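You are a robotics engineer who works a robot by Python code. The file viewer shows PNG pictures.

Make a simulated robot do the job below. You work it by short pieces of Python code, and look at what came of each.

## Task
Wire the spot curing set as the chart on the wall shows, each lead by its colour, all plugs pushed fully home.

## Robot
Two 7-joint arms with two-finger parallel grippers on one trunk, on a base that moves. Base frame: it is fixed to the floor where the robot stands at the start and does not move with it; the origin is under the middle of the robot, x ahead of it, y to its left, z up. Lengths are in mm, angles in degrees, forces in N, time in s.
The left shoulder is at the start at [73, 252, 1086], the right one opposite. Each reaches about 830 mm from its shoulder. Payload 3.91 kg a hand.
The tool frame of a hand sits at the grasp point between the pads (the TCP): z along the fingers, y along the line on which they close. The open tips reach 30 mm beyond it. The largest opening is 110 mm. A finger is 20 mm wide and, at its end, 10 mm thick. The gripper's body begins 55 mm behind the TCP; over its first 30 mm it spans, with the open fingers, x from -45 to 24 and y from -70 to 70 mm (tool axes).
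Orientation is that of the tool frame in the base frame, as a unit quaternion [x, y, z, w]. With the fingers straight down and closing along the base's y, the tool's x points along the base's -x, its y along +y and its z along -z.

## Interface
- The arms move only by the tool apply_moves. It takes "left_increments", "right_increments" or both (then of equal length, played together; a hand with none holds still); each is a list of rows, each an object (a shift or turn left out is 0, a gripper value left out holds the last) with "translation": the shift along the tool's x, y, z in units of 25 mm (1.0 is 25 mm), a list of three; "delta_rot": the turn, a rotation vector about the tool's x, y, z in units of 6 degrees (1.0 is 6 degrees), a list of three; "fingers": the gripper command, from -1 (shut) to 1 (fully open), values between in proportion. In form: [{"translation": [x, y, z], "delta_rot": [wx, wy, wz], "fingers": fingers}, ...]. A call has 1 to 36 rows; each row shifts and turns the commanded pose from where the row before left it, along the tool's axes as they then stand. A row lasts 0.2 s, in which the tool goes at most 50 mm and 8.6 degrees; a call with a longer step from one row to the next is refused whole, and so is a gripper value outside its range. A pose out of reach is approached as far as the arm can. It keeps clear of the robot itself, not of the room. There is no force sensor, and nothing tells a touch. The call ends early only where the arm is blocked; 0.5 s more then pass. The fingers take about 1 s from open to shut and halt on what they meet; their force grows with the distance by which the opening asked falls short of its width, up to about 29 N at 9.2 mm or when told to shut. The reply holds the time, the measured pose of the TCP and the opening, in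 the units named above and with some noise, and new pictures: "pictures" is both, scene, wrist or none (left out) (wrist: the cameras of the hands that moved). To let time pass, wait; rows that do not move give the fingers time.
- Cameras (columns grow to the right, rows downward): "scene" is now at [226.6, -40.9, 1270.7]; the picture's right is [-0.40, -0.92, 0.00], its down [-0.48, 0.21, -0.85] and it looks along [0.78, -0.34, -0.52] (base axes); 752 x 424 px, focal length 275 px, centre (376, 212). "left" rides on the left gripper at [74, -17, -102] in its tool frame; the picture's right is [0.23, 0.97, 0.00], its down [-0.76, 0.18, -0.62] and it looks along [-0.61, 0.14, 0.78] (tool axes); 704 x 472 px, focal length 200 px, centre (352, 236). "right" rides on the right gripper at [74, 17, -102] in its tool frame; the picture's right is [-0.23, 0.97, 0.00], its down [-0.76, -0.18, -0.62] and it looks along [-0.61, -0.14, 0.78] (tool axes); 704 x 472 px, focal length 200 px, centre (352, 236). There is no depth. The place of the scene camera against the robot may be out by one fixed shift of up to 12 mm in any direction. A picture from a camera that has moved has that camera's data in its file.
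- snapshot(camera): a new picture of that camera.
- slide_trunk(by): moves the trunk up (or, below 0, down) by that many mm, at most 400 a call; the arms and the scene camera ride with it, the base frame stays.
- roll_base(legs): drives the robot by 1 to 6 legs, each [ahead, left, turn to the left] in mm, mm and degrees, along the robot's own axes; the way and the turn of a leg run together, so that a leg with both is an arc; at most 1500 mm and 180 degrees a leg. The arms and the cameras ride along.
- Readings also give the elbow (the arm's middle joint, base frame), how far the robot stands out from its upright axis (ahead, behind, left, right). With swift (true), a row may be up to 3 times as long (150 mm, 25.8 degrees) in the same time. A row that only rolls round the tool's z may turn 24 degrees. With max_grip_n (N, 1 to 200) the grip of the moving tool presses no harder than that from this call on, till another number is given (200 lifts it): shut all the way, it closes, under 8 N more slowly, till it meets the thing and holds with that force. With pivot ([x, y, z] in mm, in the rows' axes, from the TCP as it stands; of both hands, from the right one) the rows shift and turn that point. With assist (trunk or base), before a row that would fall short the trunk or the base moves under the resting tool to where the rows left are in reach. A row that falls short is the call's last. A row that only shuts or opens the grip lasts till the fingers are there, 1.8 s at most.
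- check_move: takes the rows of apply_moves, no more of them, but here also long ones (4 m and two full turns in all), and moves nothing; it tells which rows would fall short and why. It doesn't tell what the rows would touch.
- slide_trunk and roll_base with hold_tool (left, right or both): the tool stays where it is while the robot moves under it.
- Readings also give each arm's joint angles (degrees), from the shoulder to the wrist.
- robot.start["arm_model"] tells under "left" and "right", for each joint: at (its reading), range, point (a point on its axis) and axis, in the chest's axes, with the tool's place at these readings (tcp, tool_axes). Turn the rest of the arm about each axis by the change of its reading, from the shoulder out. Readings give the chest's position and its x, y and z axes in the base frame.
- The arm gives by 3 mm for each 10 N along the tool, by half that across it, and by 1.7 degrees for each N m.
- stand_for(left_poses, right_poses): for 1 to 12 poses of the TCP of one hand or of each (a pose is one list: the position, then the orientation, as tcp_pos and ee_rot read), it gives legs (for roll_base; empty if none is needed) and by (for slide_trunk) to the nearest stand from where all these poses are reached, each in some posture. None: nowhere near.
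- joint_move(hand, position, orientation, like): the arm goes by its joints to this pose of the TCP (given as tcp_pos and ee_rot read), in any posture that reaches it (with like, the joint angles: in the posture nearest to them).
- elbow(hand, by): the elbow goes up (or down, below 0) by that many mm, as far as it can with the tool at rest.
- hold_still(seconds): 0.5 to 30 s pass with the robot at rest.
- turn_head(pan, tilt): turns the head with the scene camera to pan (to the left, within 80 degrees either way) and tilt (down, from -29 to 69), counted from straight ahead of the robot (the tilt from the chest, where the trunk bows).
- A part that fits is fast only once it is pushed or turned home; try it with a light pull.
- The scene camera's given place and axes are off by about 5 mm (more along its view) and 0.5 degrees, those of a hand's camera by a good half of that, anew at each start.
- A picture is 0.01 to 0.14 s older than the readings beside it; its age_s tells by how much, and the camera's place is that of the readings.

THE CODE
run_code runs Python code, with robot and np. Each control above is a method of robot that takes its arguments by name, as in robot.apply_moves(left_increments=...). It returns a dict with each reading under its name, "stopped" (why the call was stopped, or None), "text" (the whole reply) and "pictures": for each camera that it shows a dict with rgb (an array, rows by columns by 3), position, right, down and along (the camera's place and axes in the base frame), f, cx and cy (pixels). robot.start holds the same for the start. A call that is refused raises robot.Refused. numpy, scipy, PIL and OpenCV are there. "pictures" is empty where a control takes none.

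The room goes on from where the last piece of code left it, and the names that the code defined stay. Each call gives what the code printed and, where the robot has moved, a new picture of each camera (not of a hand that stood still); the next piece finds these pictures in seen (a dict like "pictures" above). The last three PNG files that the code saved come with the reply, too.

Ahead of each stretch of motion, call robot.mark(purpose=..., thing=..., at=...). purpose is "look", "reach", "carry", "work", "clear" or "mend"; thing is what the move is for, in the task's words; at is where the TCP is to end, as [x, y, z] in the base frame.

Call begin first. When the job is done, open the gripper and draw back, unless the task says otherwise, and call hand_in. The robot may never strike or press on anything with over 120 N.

Request:
begin()

```text
The code runs in /workdir/runs/start0.
clock: 0.0
left_tcp_pos: [362.1, -49.5, 1167.7]
left_ee_rot: [0.001, 1.0, 0.0, 0.001]
left_width: 109.9
left_joint angles: [141.6, 0.0, -63.3, 89.2, -67.2, 115.2, -80.6]
left_elbow: [379.4, 225.9, 1215.7]
right_tcp_pos: [262.1, -343.1, 1225.9]
right_ee_rot: [0.0, 1.0, 0.0, 0.0]
right_width: 110.3
right_joint angles: [38.9, 119.0, 43.0, 116.0, -36.2, 114.4, -131.7]
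right_elbow: [69.6, -535.1, 1262.0]
trunk travel left (down, up): [-350.0, 164.0]
robot x, y, heading: [-1.5, 1.2, -0.2]
stands out: [449.0, 306.0, 317.0, 613.0]
chest position: [55.7, -0.0, 1095.2]
chest axes: [[0.8595, 0.0, -0.5112], [0.0, 1.0, 0.0], [0.5112, 0.0, 0.8595]]
head pan, tilt: [-23.3, 31.3]
at 0 s; pictures: scene, right, left
```

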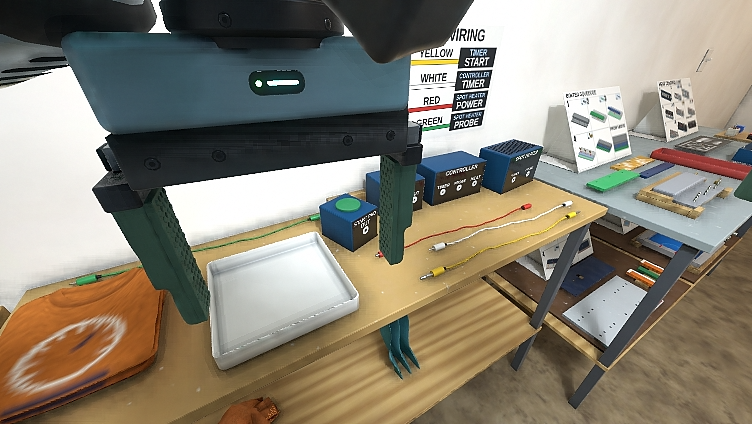

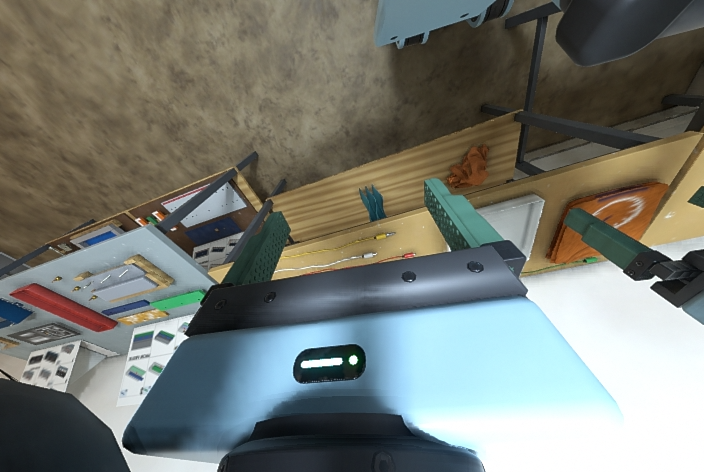

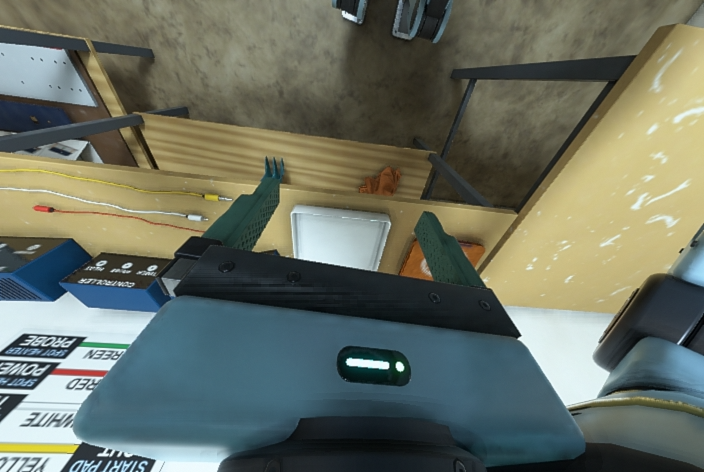

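```python
import numpy as np, cv2, json
from PIL import Image
s=robot.start
for k,v in s.items():
    if k not in('pictures',): print(k, v)
for k,p in s['pictures'].items():
    print(k,{a:(b if a!='rgb' else b.shape) for a,b in p.items()})
def up(p,name,box=None,f=3):
    im=p['rgb'] if isinstance(p,dict) else p
    if box is not None:
        im=im[box[1]:box[3],box[0]:box[2]]
    im=cv2.resize(np.ascontiguousarray(im),None,fx=f,fy=f,interpolation=cv2.INTER_CUBIC)
    Image.fromarray(im).save(name)
up(s['pictures']['scene'],'a.png',(300,0,630,300),4)
up(s['pictures']['left'],'b.png',(0,150,300,472),4)
```

```text
stopped None
text clock: 0.0
left_tcp_pos: [362.1, -49.5, 1167.7]
left_ee_rot: [0.001, 1.0, 0.0, 0.001]
left_width: 109.9
left_joint angles: [141.6, 0.0, -63.3, 89.2, -67.2, 115.2, -80.6]
left_elbow: [379.4, 225.9, 1215.7]
right_tcp_pos: [262.1, -343.1, 1225.9]
right_ee_rot: [0.0, 1.0, 0.0, 0.0]
right_width: 110.3
right_joint angles: [38.9, 119.0, 43.0, 116.0, -36.2, 114.4, -131.7]
right_elbow: [69.6, -535.1, 1262.0]
trunk travel left (down, up): [-350.0, 164.0]
robot x, y, heading: [-1.5, 1.2, -0.2]
stands out: [449.0, 306.0, 317.0, 613.0]
chest position: [55.7, -0.0, 1095.2]
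chest axes: [[0.8595, 0.0, -0.5112], [0.0, 1.0, 0.0], [0.5112, 0.0, 0.8595]]
head pan, tilt: [-23.3, 31.3]
clock 0.0
left_tcp_pos [362.1, -49.5, 1167.7]
left_ee_rot [0.001, 1.0, 0.0, 0.001]
left_width 109.9
left_joint angles [141.6, 0.0, -63.3, 89.2, -67.2, 115.2, -80.6]
left_elbow [379.4, 225.9, 1215.7]
right_tcp_pos [262.1, -343.1, 1225.9]
right_ee_rot [0.0, 1.0, 0.0, 0.0]
right_width 110.3
right_joint angles [38.9, 119.0, 43.0, 116.0, -36.2, 114.4, -131.7]
right_elbow [69.6, -535.1, 1262.0]
trunk travel left (down, up) [-350.0, 164.0]
robot x, y, heading [-1.5, 1.2, -0.2]
stands out [449.0, 306.0, 317.0, 613.0]
chest position [55.7, -0.0, 1095.2]
chest axes [[0.8595, 0.0, -0.5112], [0.0, 1.0, 0.0], [0.5112, 0.0, 0.8595]]
head pan, tilt [-23.3, 31.3]
arm_model {'left': {'at': [141.62, -0.01, -63.27, 89.16, -67.21, 115.16, -80.65], 'range': [[-66.0, 170.0], [-23.0, 147.0], [-147.0, 147.0], [2.0, 144.0], [-164.0, 164.0], [-115.0, 115.0], [-172.0, 172.0]], 'point': [[20.0, 182.0, 0.0], [20.0, 252.0, 0.0], [82.0, 252.0, 78.3], [216.1, 225.2, 269.2], [201.1, 137.8, 321.2], [129.3, -48.8, 381.9], [157.4, -48.8, 334.7]], 'axis': [[0.0, -1.0, 0.0], [-0.7839, 0.0, 0.6209], [-0.6209, 0.0001, -0.7839], [0.7001, -0.4498, -0.5546], [0.3435, 0.893, -0.2907], [0.8483, -0.1622, 0.504], [-0.5108, 0.0002, 0.8597]], 'slides': [False, False, False, False, False, False, False], 'tcp': [226.4, -48.8, 218.6], 'tool_axes': [[-0.8597, -0.0003, -0.5108], [-0.0002, 1.0, -0.0003], [0.5108, -0.0002, -0.8597]]}, 'right': {'at': [38.87, 118.96, 42.98, 116.0, -36.17, 114.42, -131.66], 'range': [[-66.0, 170.0], [-23.0, 147.0], [-147.0, 147.0], [2.0, 144.0], [-164.0, 164.0], [-115.0, 115.0], [-172.0, 172.0]], 'point': [[20.0, -182.0, 0.0], [20.0, -252.0, 0.0], [-10.3, -339.4, 37.6], [-75.3, -533.3, 153.2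], [-50.5, -485.7, 240.8], [14.0, -343.6, 379.7], [42.1, -343.5, 332.4]], 'axis': [[0.0, -1.0, 0.0], [-0.7785, 0.0, -0.6276], [-0.3039, -0.875, 0.377], [-0.9325, 0.3543, 0.0706], [0.3087, 0.6803, 0.6648], [-0.6421, 0.6647, -0.382], [0.5113, 0.0, -0.8594]], 'slides': [False, False, False, False, False, False, False], 'tcp': [111.1, -343.5, 216.4], 'tool_axes': [[-0.8594, 0.0, -0.5113], [0.0, 1.0, 0.0], [0.5113, 0.0, -0.8594]]}}
scene {'position': array([ 226.6,  -40.9, 1270.7]), 'right': array([-0.3962, -0.9182,  0.    ]), 'down': array([-0.4772,  0.2059, -0.8544]), 'along': array([ 0.7845, -0.3385, -0.5197]), 'f': 275.2, 'cx': 376.0, 'cy': 212.0, 'age_s': 0.028, 'rgb': (424, 752, 3)}
right {'position': array([ 188.3, -326.3, 1328.6]), 'right': array([ 2.286e-01,  9.735e-01, -3.000e-04]), 'down': array([ 0.7612, -0.1786,  0.6234]), 'along': array([ 0.6068, -0.1428, -0.7819]), 'f': 200.1, 'cx': 352.0, 'cy': 236.0, 'age_s': 0.052, 'rgb': (472, 704, 3)}
left {'position': array([ 289.1,  -67. , 1270.9]), 'right': array([-2.279e-01,  9.737e-01,  2.000e-04]), 'down': array([0.7609, 0.1779, 0.6239]), 'along': array([ 0.6074,  0.1423, -0.7815]), 'f': 200.1, 'cx': 352.0, 'cy': 236.0, 'age_s': 0.037, 'rgb': (472, 704, 3)}
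at 0 s; pictures: a.png, b.png
```

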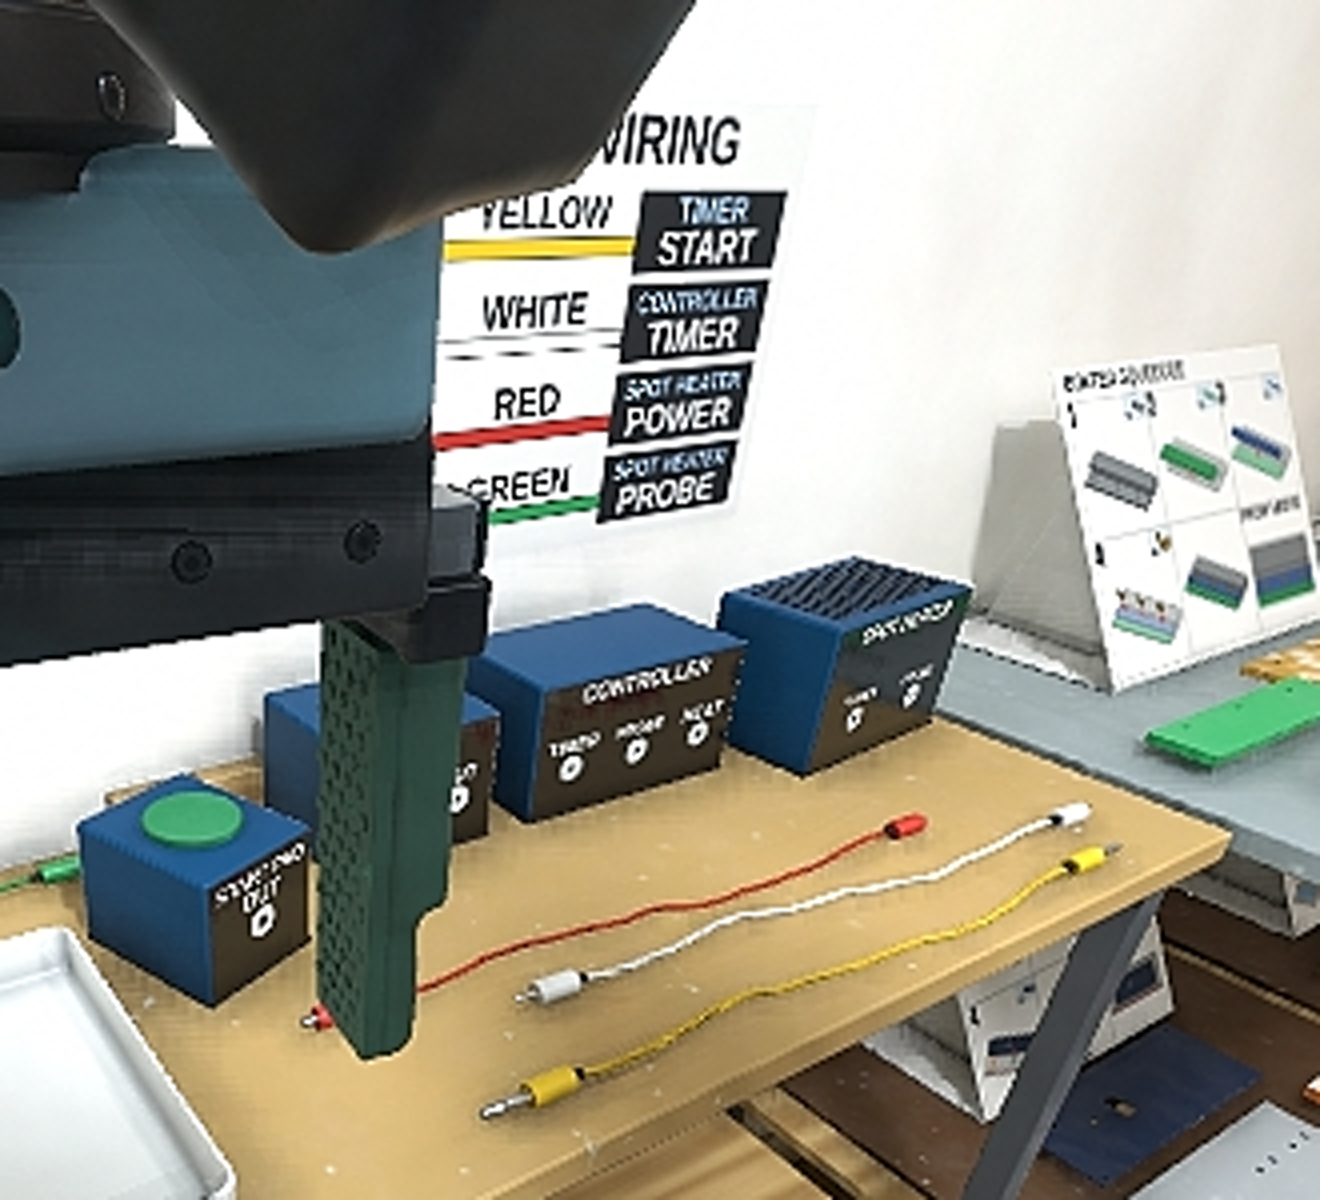

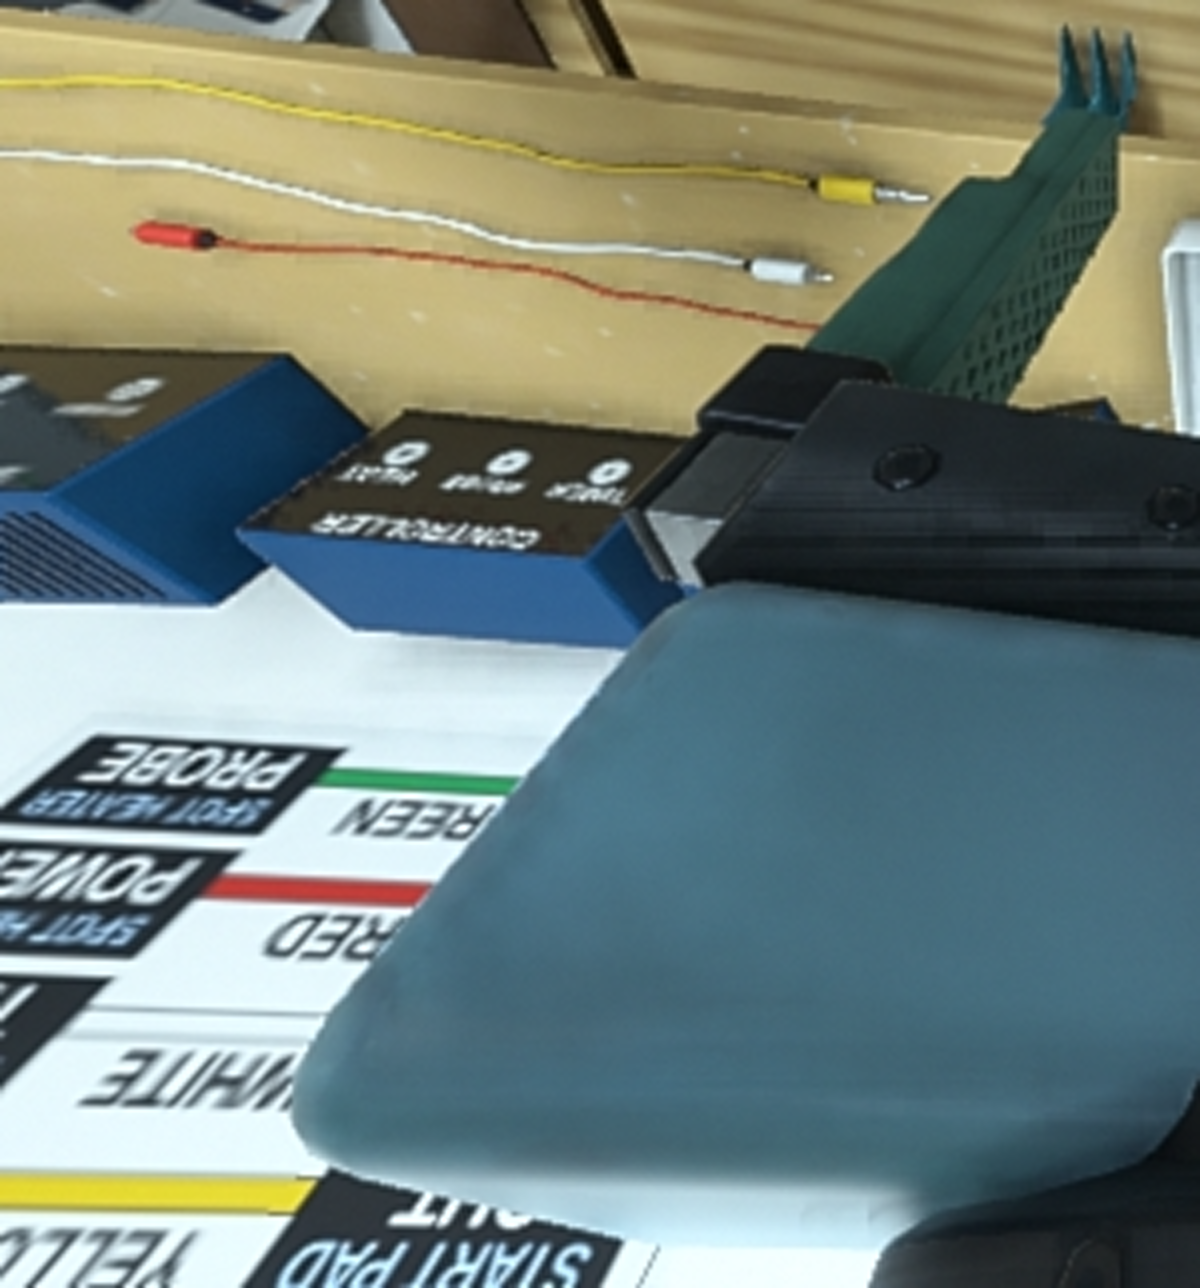

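```python
from scipy.spatial.transform import Rotation as Rot
np.set_printoptions(precision=1,suppress=True,linewidth=150)
def ray(p,u,v):
    d=np.array(p['along'])+np.array(p['right'])*(u-p['cx'])/p['f']+np.array(p['down'])*(v-p['cy'])/p['f']
    return np.array(p['position'],float),d/np.linalg.norm(d)
def onz(p,u,v,z):
    o,d=ray(p,u,v); return o+d*(z-o[2])/d[2]
def onplane(p,u,v,p0,n):
    o,d=ray(p,u,v); return o+d*(np.dot(np.array(p0)-o,n))/np.dot(d,n)
def proj(p,X):
    X=np.array(X,float)-p['position']
    z=X@p['along']
    return np.stack([p['cx']+p['f']*(X@p['right'])/z,p['cy']+p['f']*(X@p['down'])/z],-1)
def tri(obs):
    A=np.zeros((3,3));b=np.zeros(3)
    for p,u,v in obs:
        o,d=ray(p,u,v);M=np.eye(3)-np.outer(d,d);A+=M;b+=M@o
    X=np.linalg.solve(A,b)
    return X,[ (proj(p,X)-[u,v]).round(1).tolist() for p,u,v in obs]
P0=s['pictures'];S,L,R=P0['scene'],P0['left'],P0['right']
up(R,'a.png',(200,180,500,300),5)
print('yellowL',tri([(S,438,271.7),(L,211.2,197.5),(R,381,237)]))
print('whiteL',tri([(S,438.7,246.5),(L,195,217.7),(R,368.5,256)]))
print('redR',tri([(S,526.5,206.5),(L,42,208.7)]))
print('ctl timer',tri([(S,442.7,192),(L,152,268)]))
print('ctl heat',tri([(S,474.3,183.5),(L,101,263.5)]))
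```

```text
yellowL (array([ 568.5, -327.8,  865.8]), [[-0.8, -0.6], [-0.7, -0.1], [-0.1, -0.6]])
whiteL (array([ 637.7, -377.7,  865.1]), [[-0.5, -0.1], [-0.7, 0.5], [-0.1, -0.6]])
redR (array([ 682. , -706.1,  873.7]), [[-0.4, 0.2], [-0.9, -0.0]])
ctl timer (array([ 791.7, -489.8,  912.9]), [[-0.4, 0.1], [-0.6, -0.0]])
ctl heat (array([ 822.9, -632.2,  899. ]), [[-0.3, 0.2], [-0.6, 0.0]])
at 0 s; pictures: a.png
```

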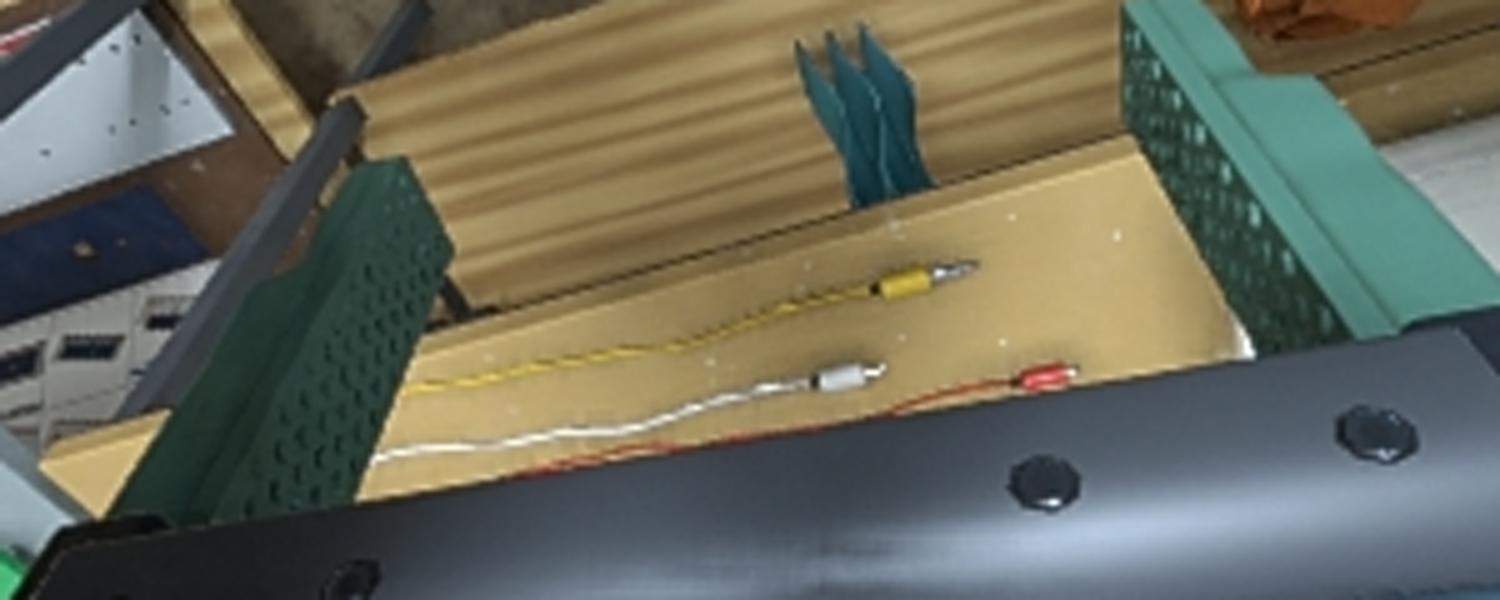

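```python
ZT=857
for n,(u,v,z) in dict(edgeR=(607,208,ZT),edgeMid=(420,299,ZT),edgeL=(207,421,ZT),backL=(25,291,ZT),backR=(540,180,ZT),greenL=(86,279,865),greenR=(314,217,865),yelR=(571.5,215,865),whiteR=(567.5,204,865),redR=(526.5,206.5,865),redL=(380,254,865),
  sp_fl=(353.3,251,ZT),sp_fr=(377,234.7,ZT),sp_bl=(322.5,234.5,ZT),ti_fr=(422,209,ZT),c_fl=(431.7,205.5,ZT),c_fr=(479.5,192,ZT),h_fl=(501,193.7,ZT),h_fr=(532.5,180,ZT),
  tray_fl=(219,372,ZT),tray_fr=(357,308,ZT)).items():
    print(n,onz(S,u,v,z))
up(S,'a.png',(0,170,380,424),4)
up(L,'b.png',(250,0,704,330),3)
```

```text
edgeR [ 600.8 -947.9  857. ]
edgeMid [ 525.3 -261.   857. ]
edgeL [462.2  94.2 857. ]
backL [850.1 441.3 857. ]
backR [ 820.9 -936.1  857. ]
greenL [832.  337.8 865. ]
greenR [ 882.3 -137.8  865. ]
yelR [ 608.4 -799.   865. ]
whiteR [ 655.1 -847.1  865. ]
redR [ 692.6 -722.8  865. ]
redL [ 667.1 -240.9  865. ]
sp_fl [ 710.5 -191.7  857. ]
sp_fr [ 747.9 -268.6  857. ]
sp_bl [ 803.8 -141.4  857. ]
ti_fr [ 813.  -441.5  857. ]
c_fl [ 819.2 -479.2  857. ]
c_fr [ 832.5 -672.6  857. ]
h_fl [ 795.3 -728.4  857. ]
h_fr [ 831.6 -911.5  857. ]
tray_fl [525.   83.3 857. ]
tray_fr [ 553.1 -143.7  857. ]
at 0 s; pictures: a.png, b.png
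```

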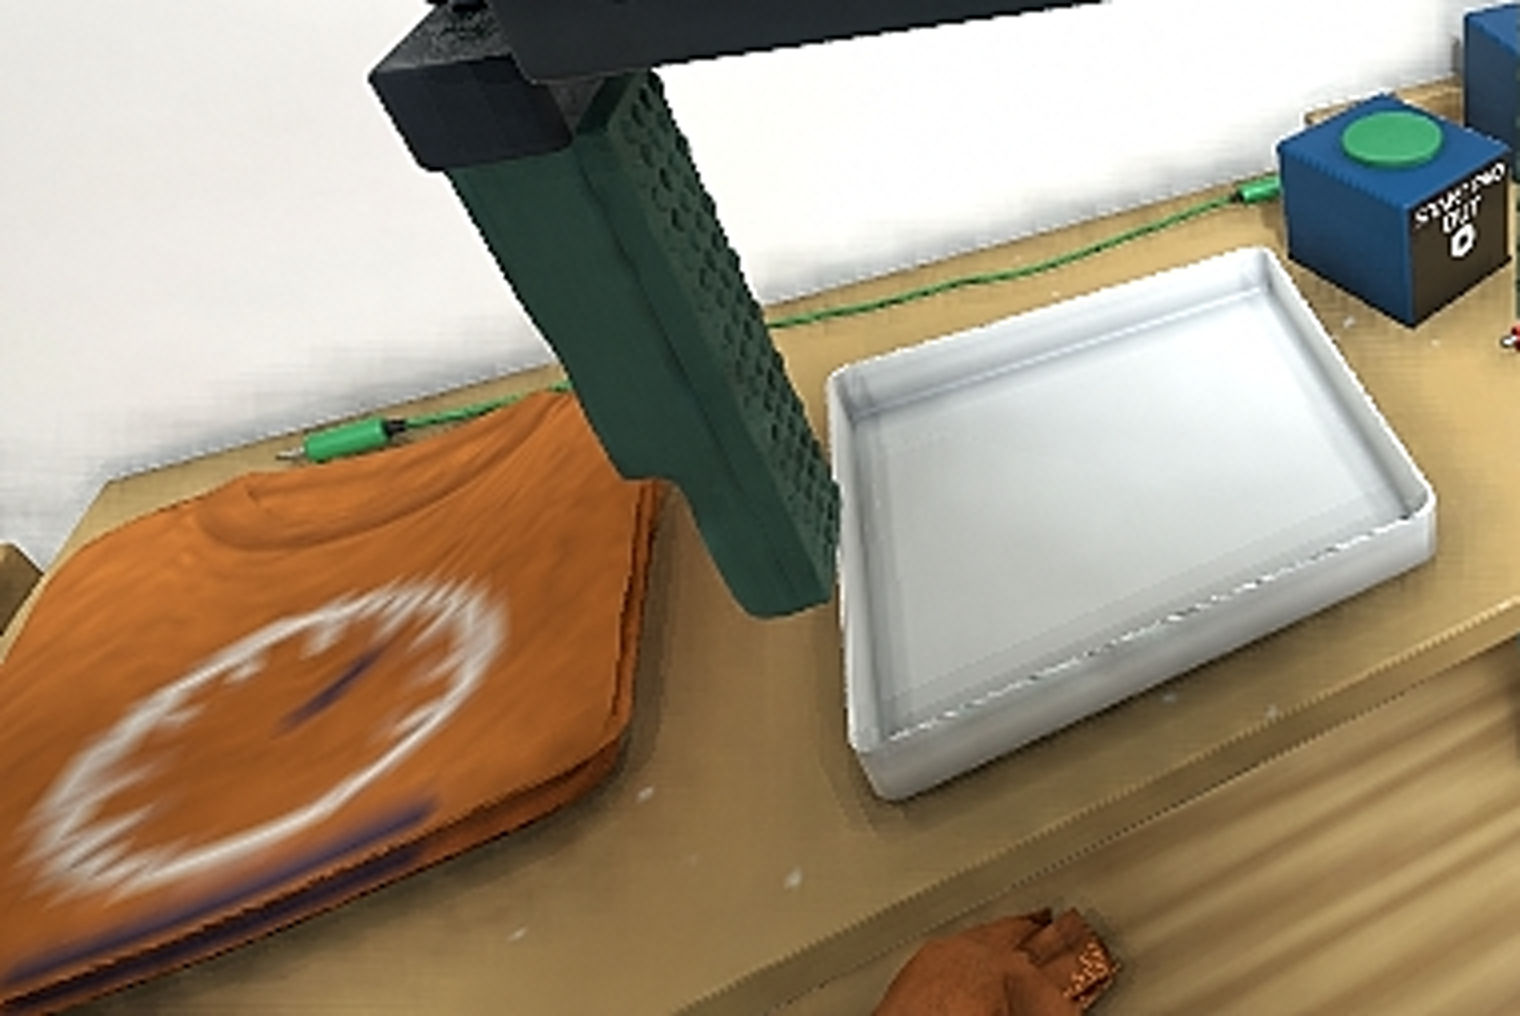

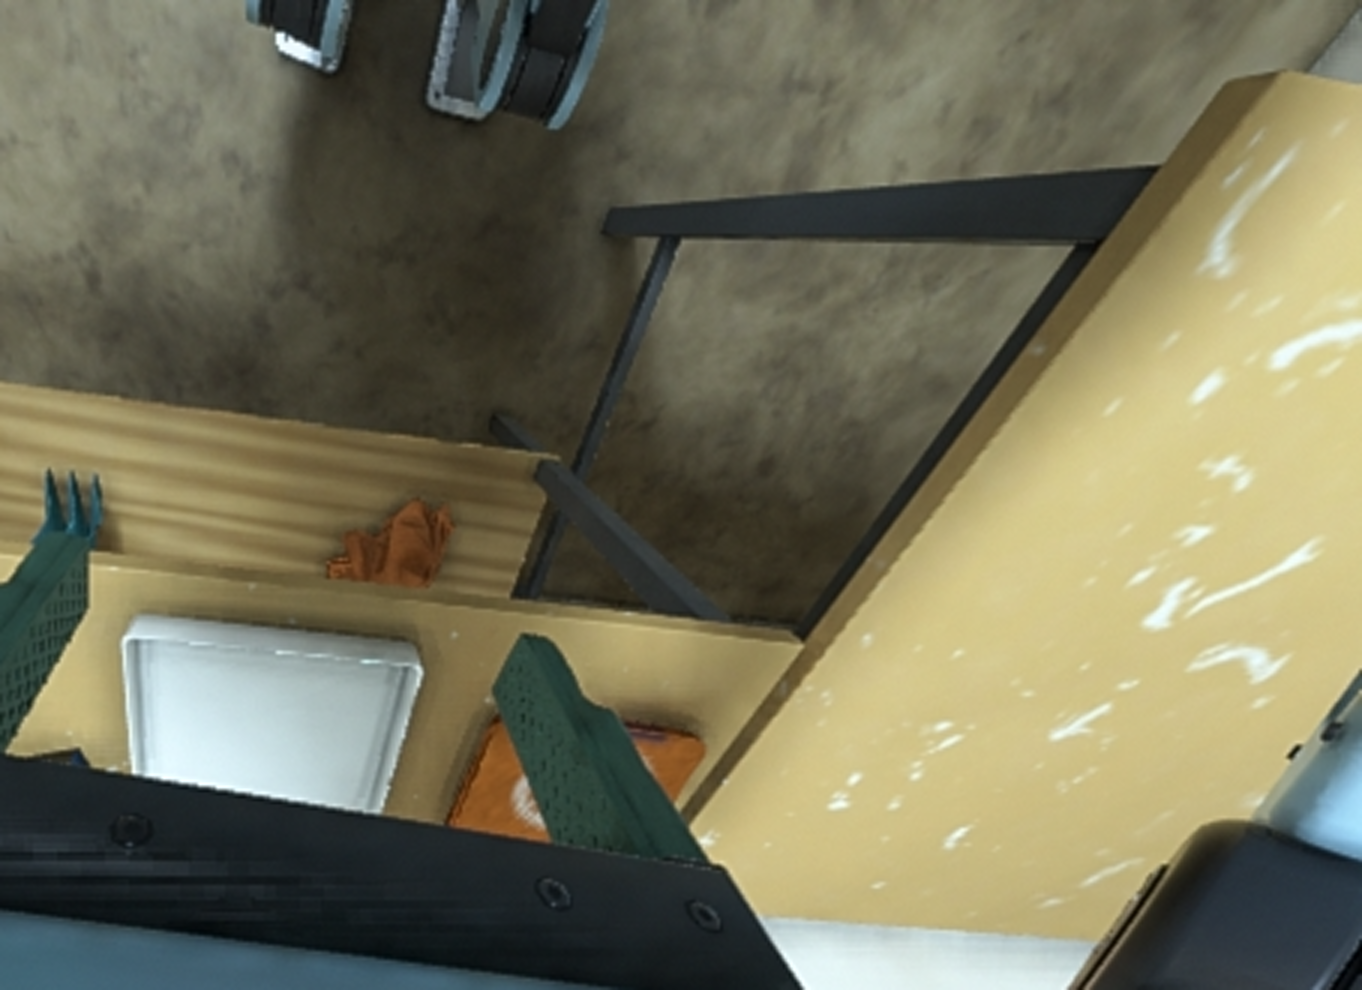

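```python
print('feet',onz(L,355,24,20),onz(L,408,40,20),onz(L,435,42,60),onz(R,380,45,60),onz(R,420,45,60),onz(R,505,15,60))
print('bench legs',onz(L,416,140,0),onz(R,483,107,0),onz(R,281,182,0),onz(L,186,111,0),onz(S,515,369,0),onz(S,574,406,0))
print('grey table corner',onz(S,710,253,857),tri([(S,710,253),(R,150,225)]))
print('edge L cam',[onz(L,u,v,857) for u,v in [(0,157),(150,174),(330,196),(517,213)]])
def toolR(head,t,roll=0):
    # head: heading of the plug (deg), t: forward tilt of fingers, roll: about the plug's axis
    R0=np.array([[-1,0,0],[0,1,0],[0,0,-1.]])
    return (Rot.from_euler('z',head,degrees=True)*Rot.from_euler('x',roll,degrees=True)*Rot.from_euler('y',-t,degrees=True)).as_matrix()@R0
def pose(p,Rm): return list(map(float,p))+list(map(float,Rot.from_matrix(Rm).as_quat()))
print(toolR(0,30))
Lp=[pose([667,-250,885],toolR(95,30)),pose([882,-125,885],toolR(-85,30,-15)),pose([710,-245,930],toolR(25,30)),pose([800,-577,930],toolR(4,30)),pose([637,-390,885],toolR(95,30))]
Rp=[pose([655,-835,885],toolR(-85,30)),pose([790,-850,930],toolR(10,30)),pose([800,-632,930],toolR(4,30)),pose([760,-370,930],toolR(10,30))]
for a,b in [(Lp,Rp),(Lp,None),(None,Rp)]:
    kw={}
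    if a: kw['left_poses']=a
    if b: kw['right_poses']=b
    print(robot.stand_for(**kw)['text'])
```

```text
feet [113.8 -94.4  20. ] [107.9 149.1  20. ] [ 92.7 259.4  60. ] [ 107.4 -175.3   60. ] [149.5   4.   60. ] [137.3 362.8  60. ]
bench legs [488.4 366.2   0. ] [486.5 357.8   0. ] [ 636.2 -941.7    0. ] [ 637.5 -909.6    0. ] [ 620.4 -904.9    0. ] [  411.3 -1008.1     0. ]
grey table corner [ 375.3 -950.3  857. ] (array([ 385.4, -994.3,  838.5]), [[-1.2, -1.2], [-0.4, -1.1]])
edge L cam [array([ 574.1, -727.5,  857. ]), array([ 544.5, -447.3,  857. ]), array([508.5, -67.1, 857. ]), array([450.2, 381.7, 857. ])]
[[-0.9  0.   0.5]
 [ 0.   1.   0. ]
 [-0.5  0.  -0.9]]
legs: [[300.0, -450.0, 0.0]]
by: 0.0
legs: [[225.0, -300.0, 0.0], [0.0, 0.0, -30.0]]
by: 0.0
legs: [[300.0, -225.0, 0.0]]
by: 0.0
at 0 s; pictures: scene
```

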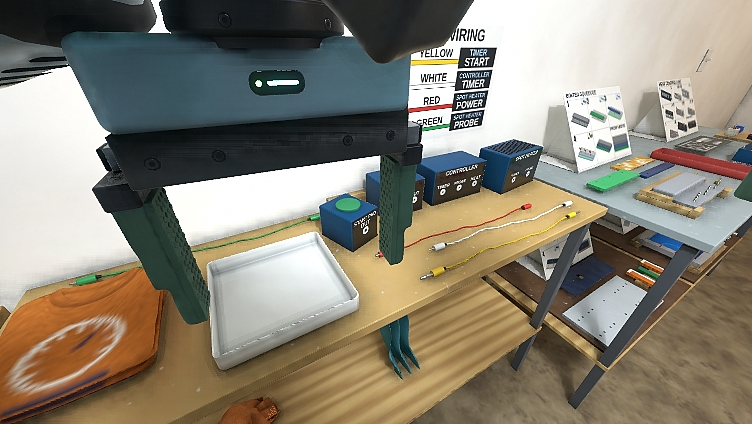

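```python
from scipy.optimize import least_squares
from scipy.spatial.transform import Slerp
AM=s['arm_model']
def fk(h,q):
    m=AM[h];Rm=np.eye(3);t=np.zeros(3);pts=[]
    for i in range(7):
        a=np.array(m['axis'][i]);a/=np.linalg.norm(a);p=np.array(m['point'][i])
        pts.append(Rm@p+t)
        Ri=Rot.from_rotvec(a*np.radians(q[i]-m['at'][i])).as_matrix()
        t=t+Rm@(p-Ri@p);Rm=Rm@Ri
    return Rm@np.array(m['tcp'])+t,Rm@np.array(m['tool_axes']).T,pts
def ik(h,p,Rm,cp,cR,q0):
    pl=cR.T@(np.array(p)-cp);Rl=cR.T@Rm;rg=np.array(AM[h]['range']);mid=rg.mean(1);half=(rg[:,1]-rg[:,0])/2
    def f(q):
        x,Rq,_=fk(h,q)
        return np.r_[(x-pl),Rot.from_matrix(Rq@Rl.T).as_rotvec()*300,2*((q-mid)/half)**4]
    r=least_squares(f,np.clip(q0,rg[:,0]+1,rg[:,1]-1),bounds=(rg[:,0],rg[:,1]),max_nfev=60)
    q=r.x
    return q,np.linalg.norm(r.fun[:6]),np.min(np.minimum(q-rg[:,0],rg[:,1]-q)),cR@fk(h,q)[2][3]+cp
cR0=np.array(s['chest axes']).T;cp0=np.array(s['chest position'])
T={'left':[([667,-250,887],toolR(95,30)),([810,-632,930],toolR(4,30)),([637,-390,887],toolR(95,30)),([790,-425,930],toolR(10,30)),([568,-340,887],toolR(95,30)),([710,-245,930],toolR(25,30)),([882,-125,887],toolR(-85,30,-15))],
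   'right':[([692,-710,887],toolR(-85,30)),([790,-790,930],toolR(10,30)),([655,-835,887],toolR(-85,30)),([800,-520,930],toolR(4,30)),([608,-790,887],toolR(-85,30)),([760,-370,930],toolR(10,30))]}
for bx,by,hd in [(220,-490,7),(280,-490,7)]:
    Z=Rot.from_euler('z',hd,degrees=True).as_matrix();cp=Z@cp0+[bx,by,0];cR=Z@cR0
    print(bx,by,hd)
    for h in T:
        for p,Rm in T[h]:
            q,e,mg,el=ik(h,p,Rm,cp,cR,np.array([60,40,0,100,-40,60,-90.]))
            print(' ',h,p,q.round(0),round(e,1),round(mg),el.round(0))
```

```text
220 -490 7
  left [667, -250, 887] [ 138.   23. -117.  107.  -87.   96.  -14.] 0.0 19 [ 551.  -87. 1168.]
  left [810, -632, 930] [ 122.  -23.  -90.   53. -118.   81. -105.] 9.9 0 [ 573. -351. 1092.]
  left [637, -390, 887] [ 138.    2. -114.   99.  -76.   95.   -2.] 0.0 20 [ 583. -208. 1174.]
  left [790, -425, 930] [ 130.   11. -100.   93. -112.   80.  -91.] 0.0 34 [ 584. -157. 1134.]
  left [568, -340, 887] [ 140.   11. -114.  119.  -77.   93.    9.] 0.0 22 [ 572. -156. 1184.]
  left [710, -245, 930] [ 132.   41. -101.  121. -114.   87.  -80.] 0.0 23 [ 502.   -4. 1132.]
  left [882, -125, 887] [ 147.   35. -147.  102. -105.   12. -172.] 265.3 0 [ 502.  -22. 1185.]
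  right [692, -710, 887] [ 139.   41. -118.  118.  -92.   99.  -14.] 0.0 16 [ 606. -895. 1156.]
  right [790, -790, 930] [ 116.   74.  -82.  118. -110.   71. -136.] 0.0 26 [  480. -1026.  1078.]
  right [655, -835, 887] [-15. 126.  29. 130. -97.  85. -23.] 0.0 14 [ 518. -972. 1211.]
  right [800, -520, 930] [ 129.   29.  -98.  106. -114.   80.  -96.] 0.0 35 [ 641. -827. 1123.]
  right [608, -790, 887] [-20. 129.  37. 139. -95.  89. -10.] 0.0 5 [ 539. -954. 1209.]
  right [760, -370, 930] [ 130.    5.  -99.   92. -111.   79.  -92.] 0.0 28 [ 651. -692. 1134.]
280 -490 7
  left [667, -250, 887] [ 140.   26. -117.  120.  -85.   96.   -4.] 0.0 19 [ 601.  -71. 1174.]
  left [810, -632, 930] [ 127.  -21.  -95.   67. -112.   84.  -93.] 0.0 2 [ 636. -341. 1113.]
  left [637, -390, 887] [ 139.    3. -112.  111.  -74.   94.    9.] 0.0 21 [ 641. -204. 1181.]
  left [790, -425, 930] [ 133.   13. -101.  107. -111.   83.  -81.] 0.0 32 [ 638. -143. 1148.]
  left [568, -340, 887] [ 140.   10. -112.  130.  -75.   92.   21.] 0.0 14 [ 633. -162. 1184.]
  left [710, -245, 930] [ 134.   44. -103.  134. -114.   90.  -72.] 0.0 10 [ 546.   10. 1139.]
  left [882, -125, 887] [  87.   33.  -30.  103.  -89.  115. -172.] 274.9 0 [552. -32. 947.]
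  right [692, -710, 887] [ 140.   42. -119.  130.  -91.   99.   -4.] 0.0 14 [ 660. -904. 1159.]
  right [790, -790, 930] [ 109.   81.  -76.  131. -112.   73. -131.] 0.0 13 [  500. -1044.  1077.]
  right [655, -835, 887] [ -7. 124.  21. 142. -99.  85. -16.] 0.0 2 [ 557. -982. 1221.]
  right [800, -520, 930] [ 131.   30. -100.  118. -114.   83.  -86.] 0.0 26 [ 698. -833. 1135.]
  right [608, -790, 887] [-26. 126.  43. 144. -93.  95.  -5.] 28.5 0 [ 601. -965. 1183.]
  right [760, -370, 930] [ 132.    4. -100.  103. -111.   82.  -81.] 0.0 27 [ 708. -688. 1148.]
at 0 s; pictures: none, as the robot has not moved
```

```python
S2=robot.snapshot(camera='scene')['pictures']['scene']
R2=robot.snapshot(camera='right')['pictures']['right']
up(R2,'a.png',(480,200,704,320),6)
up(S2,'b.png',(260,170,400,260),10)
up(S2,'c.png',(0,250,160,320),9)
print([onz(S,u,v,857) for u,v in [(27,291),(100,271),(195,245.5),(300,216)]])
```

```text
[array([848.5, 437.7, 857. ]), array([862. , 327.9, 857. ]), array([881.3, 151.8, 857. ]), array([ 916.2, -104.6,  857. ])]
at 0 s; pictures: a.png, b.png, c.png
```

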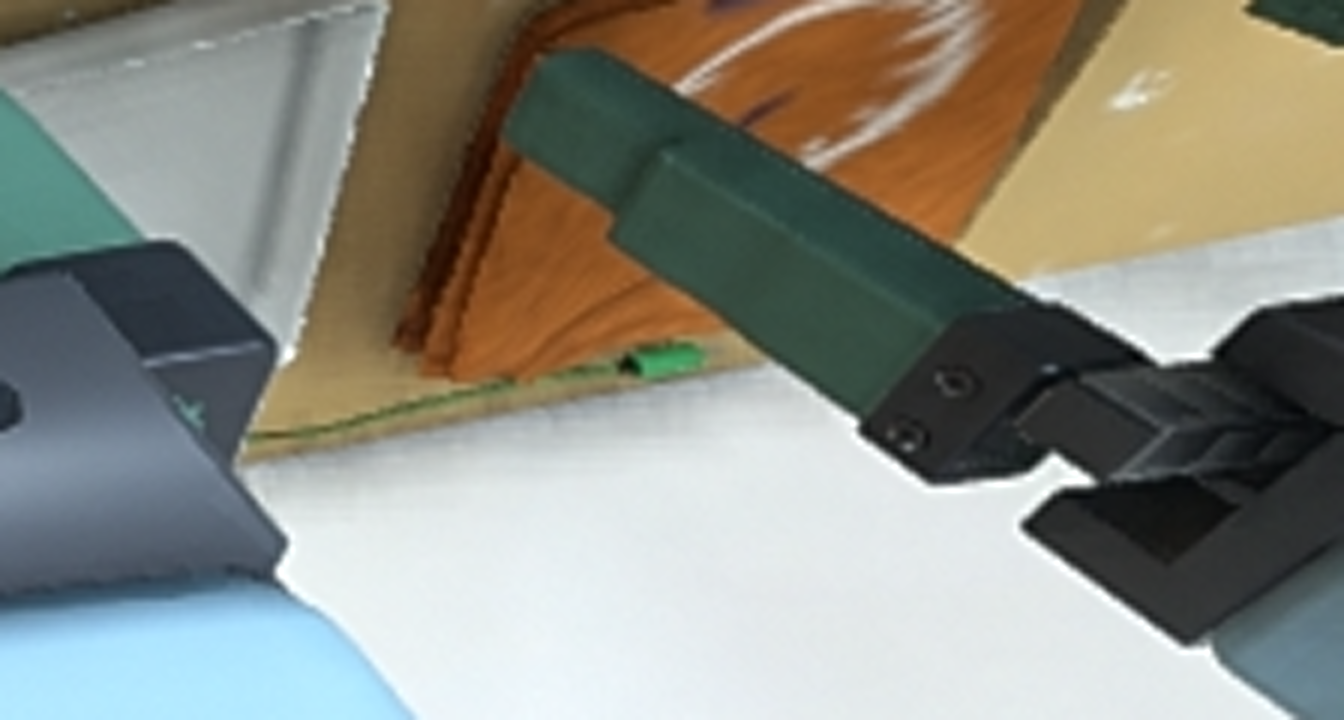

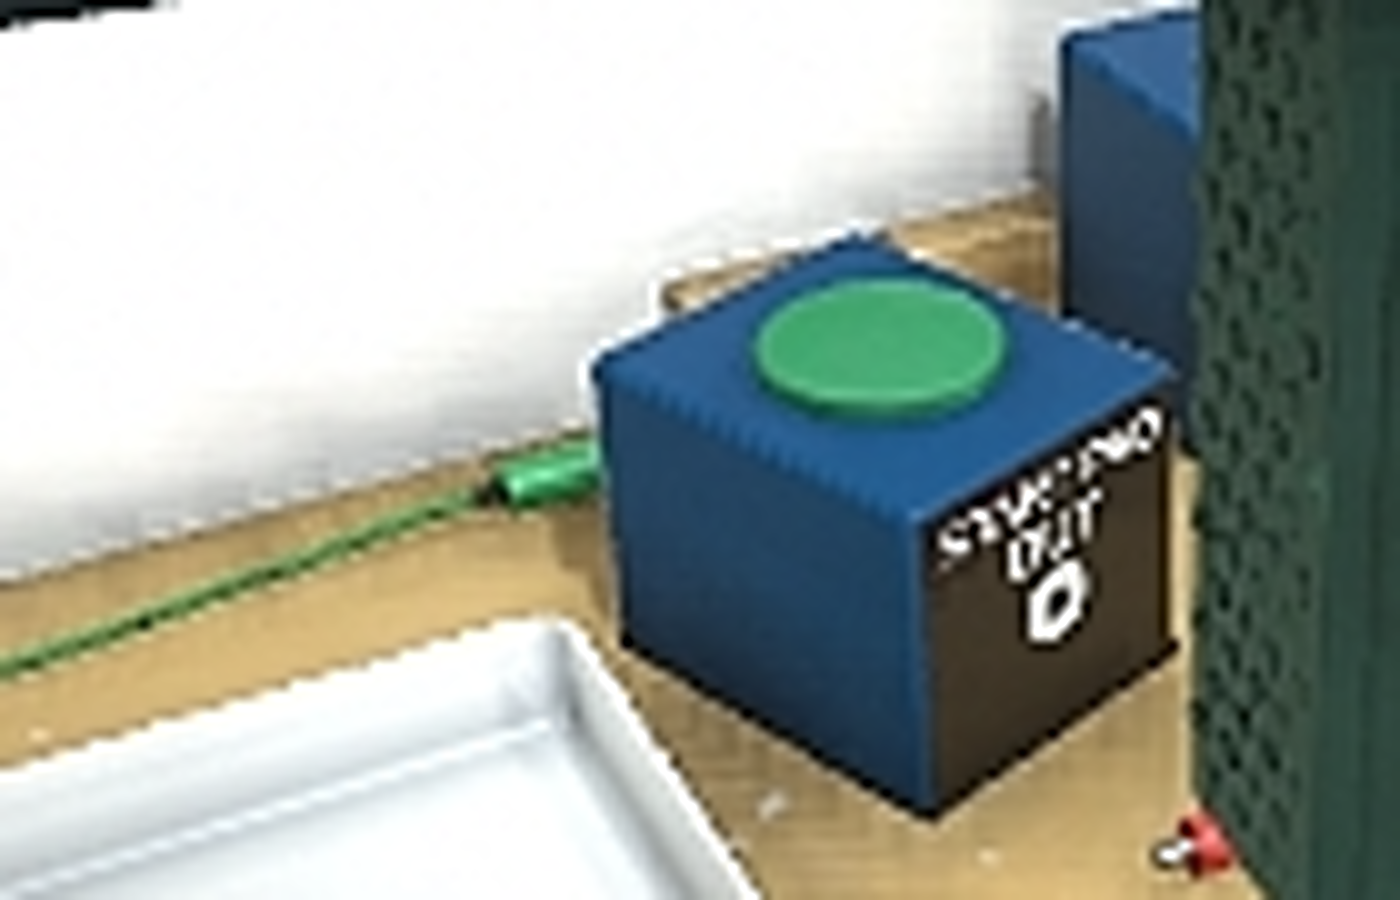

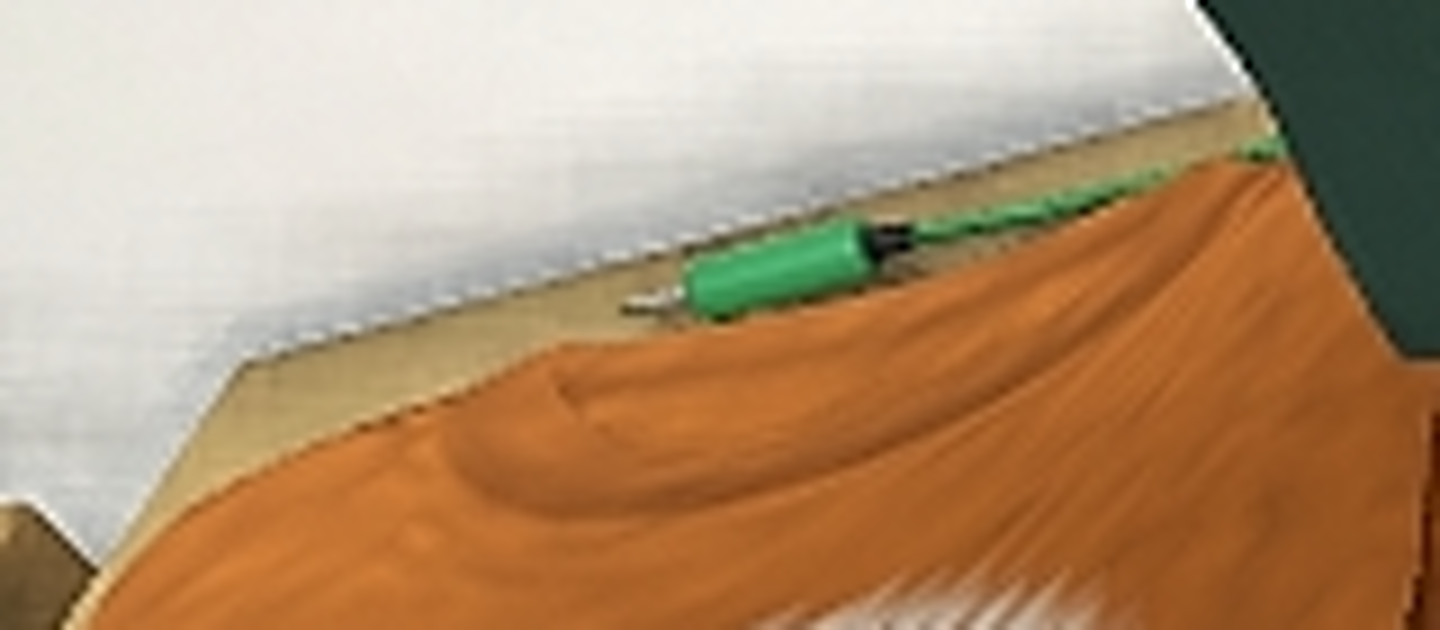

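```python
robot.mark(purpose='reach',thing='red lead',at=[597,-525,1168])
r=robot.roll_base(legs=[[200,-534,7.2]])
print(r['text'])
```

```text
clock: 5.1
left_tcp_pos: [603.6, -519.6, 1169.1]
left_ee_rot: [-0.069, 0.998, 0.0, 0.0]
left_width: 109.9
left_joint angles: [141.6, 0.0, -63.3, 89.1, -67.2, 115.2, -80.6]
left_elbow: [577.6, -245.2, 1218.6]
right_tcp_pos: [543.9, -825.2, 1225.8]
right_ee_rot: [-0.069, 0.998, 0.0, 0.0]
right_width: 110.3
right_joint angles: [38.9, 119.0, 43.0, 116.0, -36.2, 114.4, -131.7]
right_elbow: [377.3, -1038.8, 1263.0]
trunk travel left (down, up): [-350.0, 164.0]
robot x, y, heading: [238.3, -521.8, 8.1]
stands out: [449.0, 306.0, 317.0, 613.0]
chest position: [292.7, -513.2, 1097.5]
chest axes: [[0.851, 0.1183, -0.5116], [-0.1376, 0.9905, 0.0001], [0.5067, 0.0703, 0.8592]]
head pan, tilt: [-23.3, 31.3]
at 5 s; pictures: scene, right, left
```

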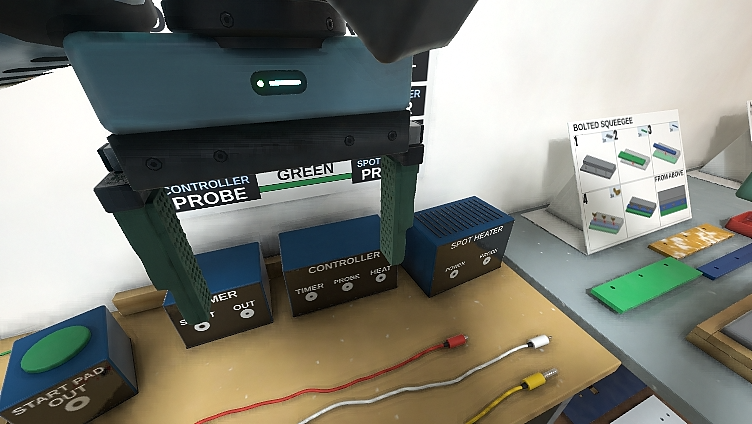

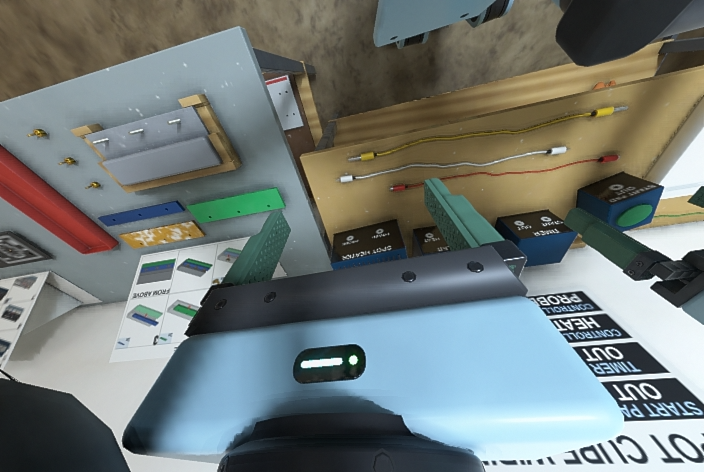

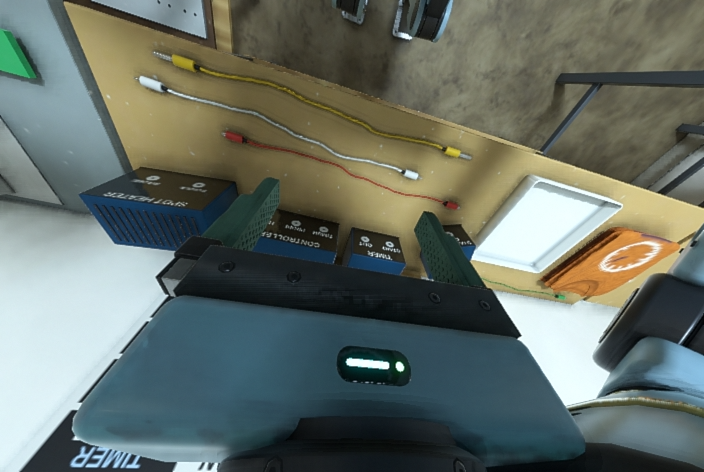

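```python
P1=dict(seen);S1,L1,R1=P1['scene'],P1['left'],P1['right']
def tiles(items,name,w=24,f=10,cols=4,marks=None):
    # items: (picture,u,v) crops with a pixel grid label
    ims=[]
    for k,it in enumerate(items):
        p,u,v=it[:3];u0,v0=int(round(u))-w,int(round(v))-w
        im=cv2.copyMakeBorder(p['rgb'],200,200,200,200,cv2.BORDER_CONSTANT)[v0+200:v0+200+2*w,u0+200:u0+200+2*w]
        im=cv2.resize(np.ascontiguousarray(im),None,fx=f,fy=f,interpolation=cv2.INTER_CUBIC)
        st=5 if w<=16 else (10 if w<=50 else 20)
        for a in range((u0//st+1)*st,u0+2*w,st):
            x=int((a-u0)*f);cv2.line(im,(x,0),(x,8),(255,0,255),1);cv2.putText(im,str(a),(x-12,20),0,0.4,(255,0,255),1)
        for b in range((v0//st+1)*st,v0+2*w,st):
            y=int((b-v0)*f);cv2.line(im,(0,y),(8,y),(255,0,255),1);cv2.putText(im,str(b),(10,y+4),0,0.4,(255,0,255),1)
        if len(it)>3:
            for (a,b) in it[3]:
                cv2.circle(im,(int((a-u0)*f*16),int((b-v0)*f*16)),24,(0,255,255),-1,cv2.LINE_AA,4)
        im[-1,:]=0;im[:,-1]=0
        ims.append(im)
    while len(ims)%cols: ims.append(np.zeros_like(ims[0]))
    Image.fromarray(np.vstack([np.hstack(ims[i:i+cols]) for i in range(0,len(ims),cols)])).save(name)
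tiles([(S1,455,342),(S1,539,342),(S1,538,379),(L1,234,137),(L1,151,84),(L1,178,62),(L1,452,205),(L1,412,175),(L1,456,154),(R1,610,160),(R1,557,151),(R1,607,111)],'a.png',w=24,f=8)
up(R1,'b.png',(520,280,704,460),5)
im=Image.open('b.png').rotate(180);im.save('b.png')
up(S1,'c.png',(0,190,530,424),3)
```

```text
at 5 s; pictures: a.png, b.png, c.png
```

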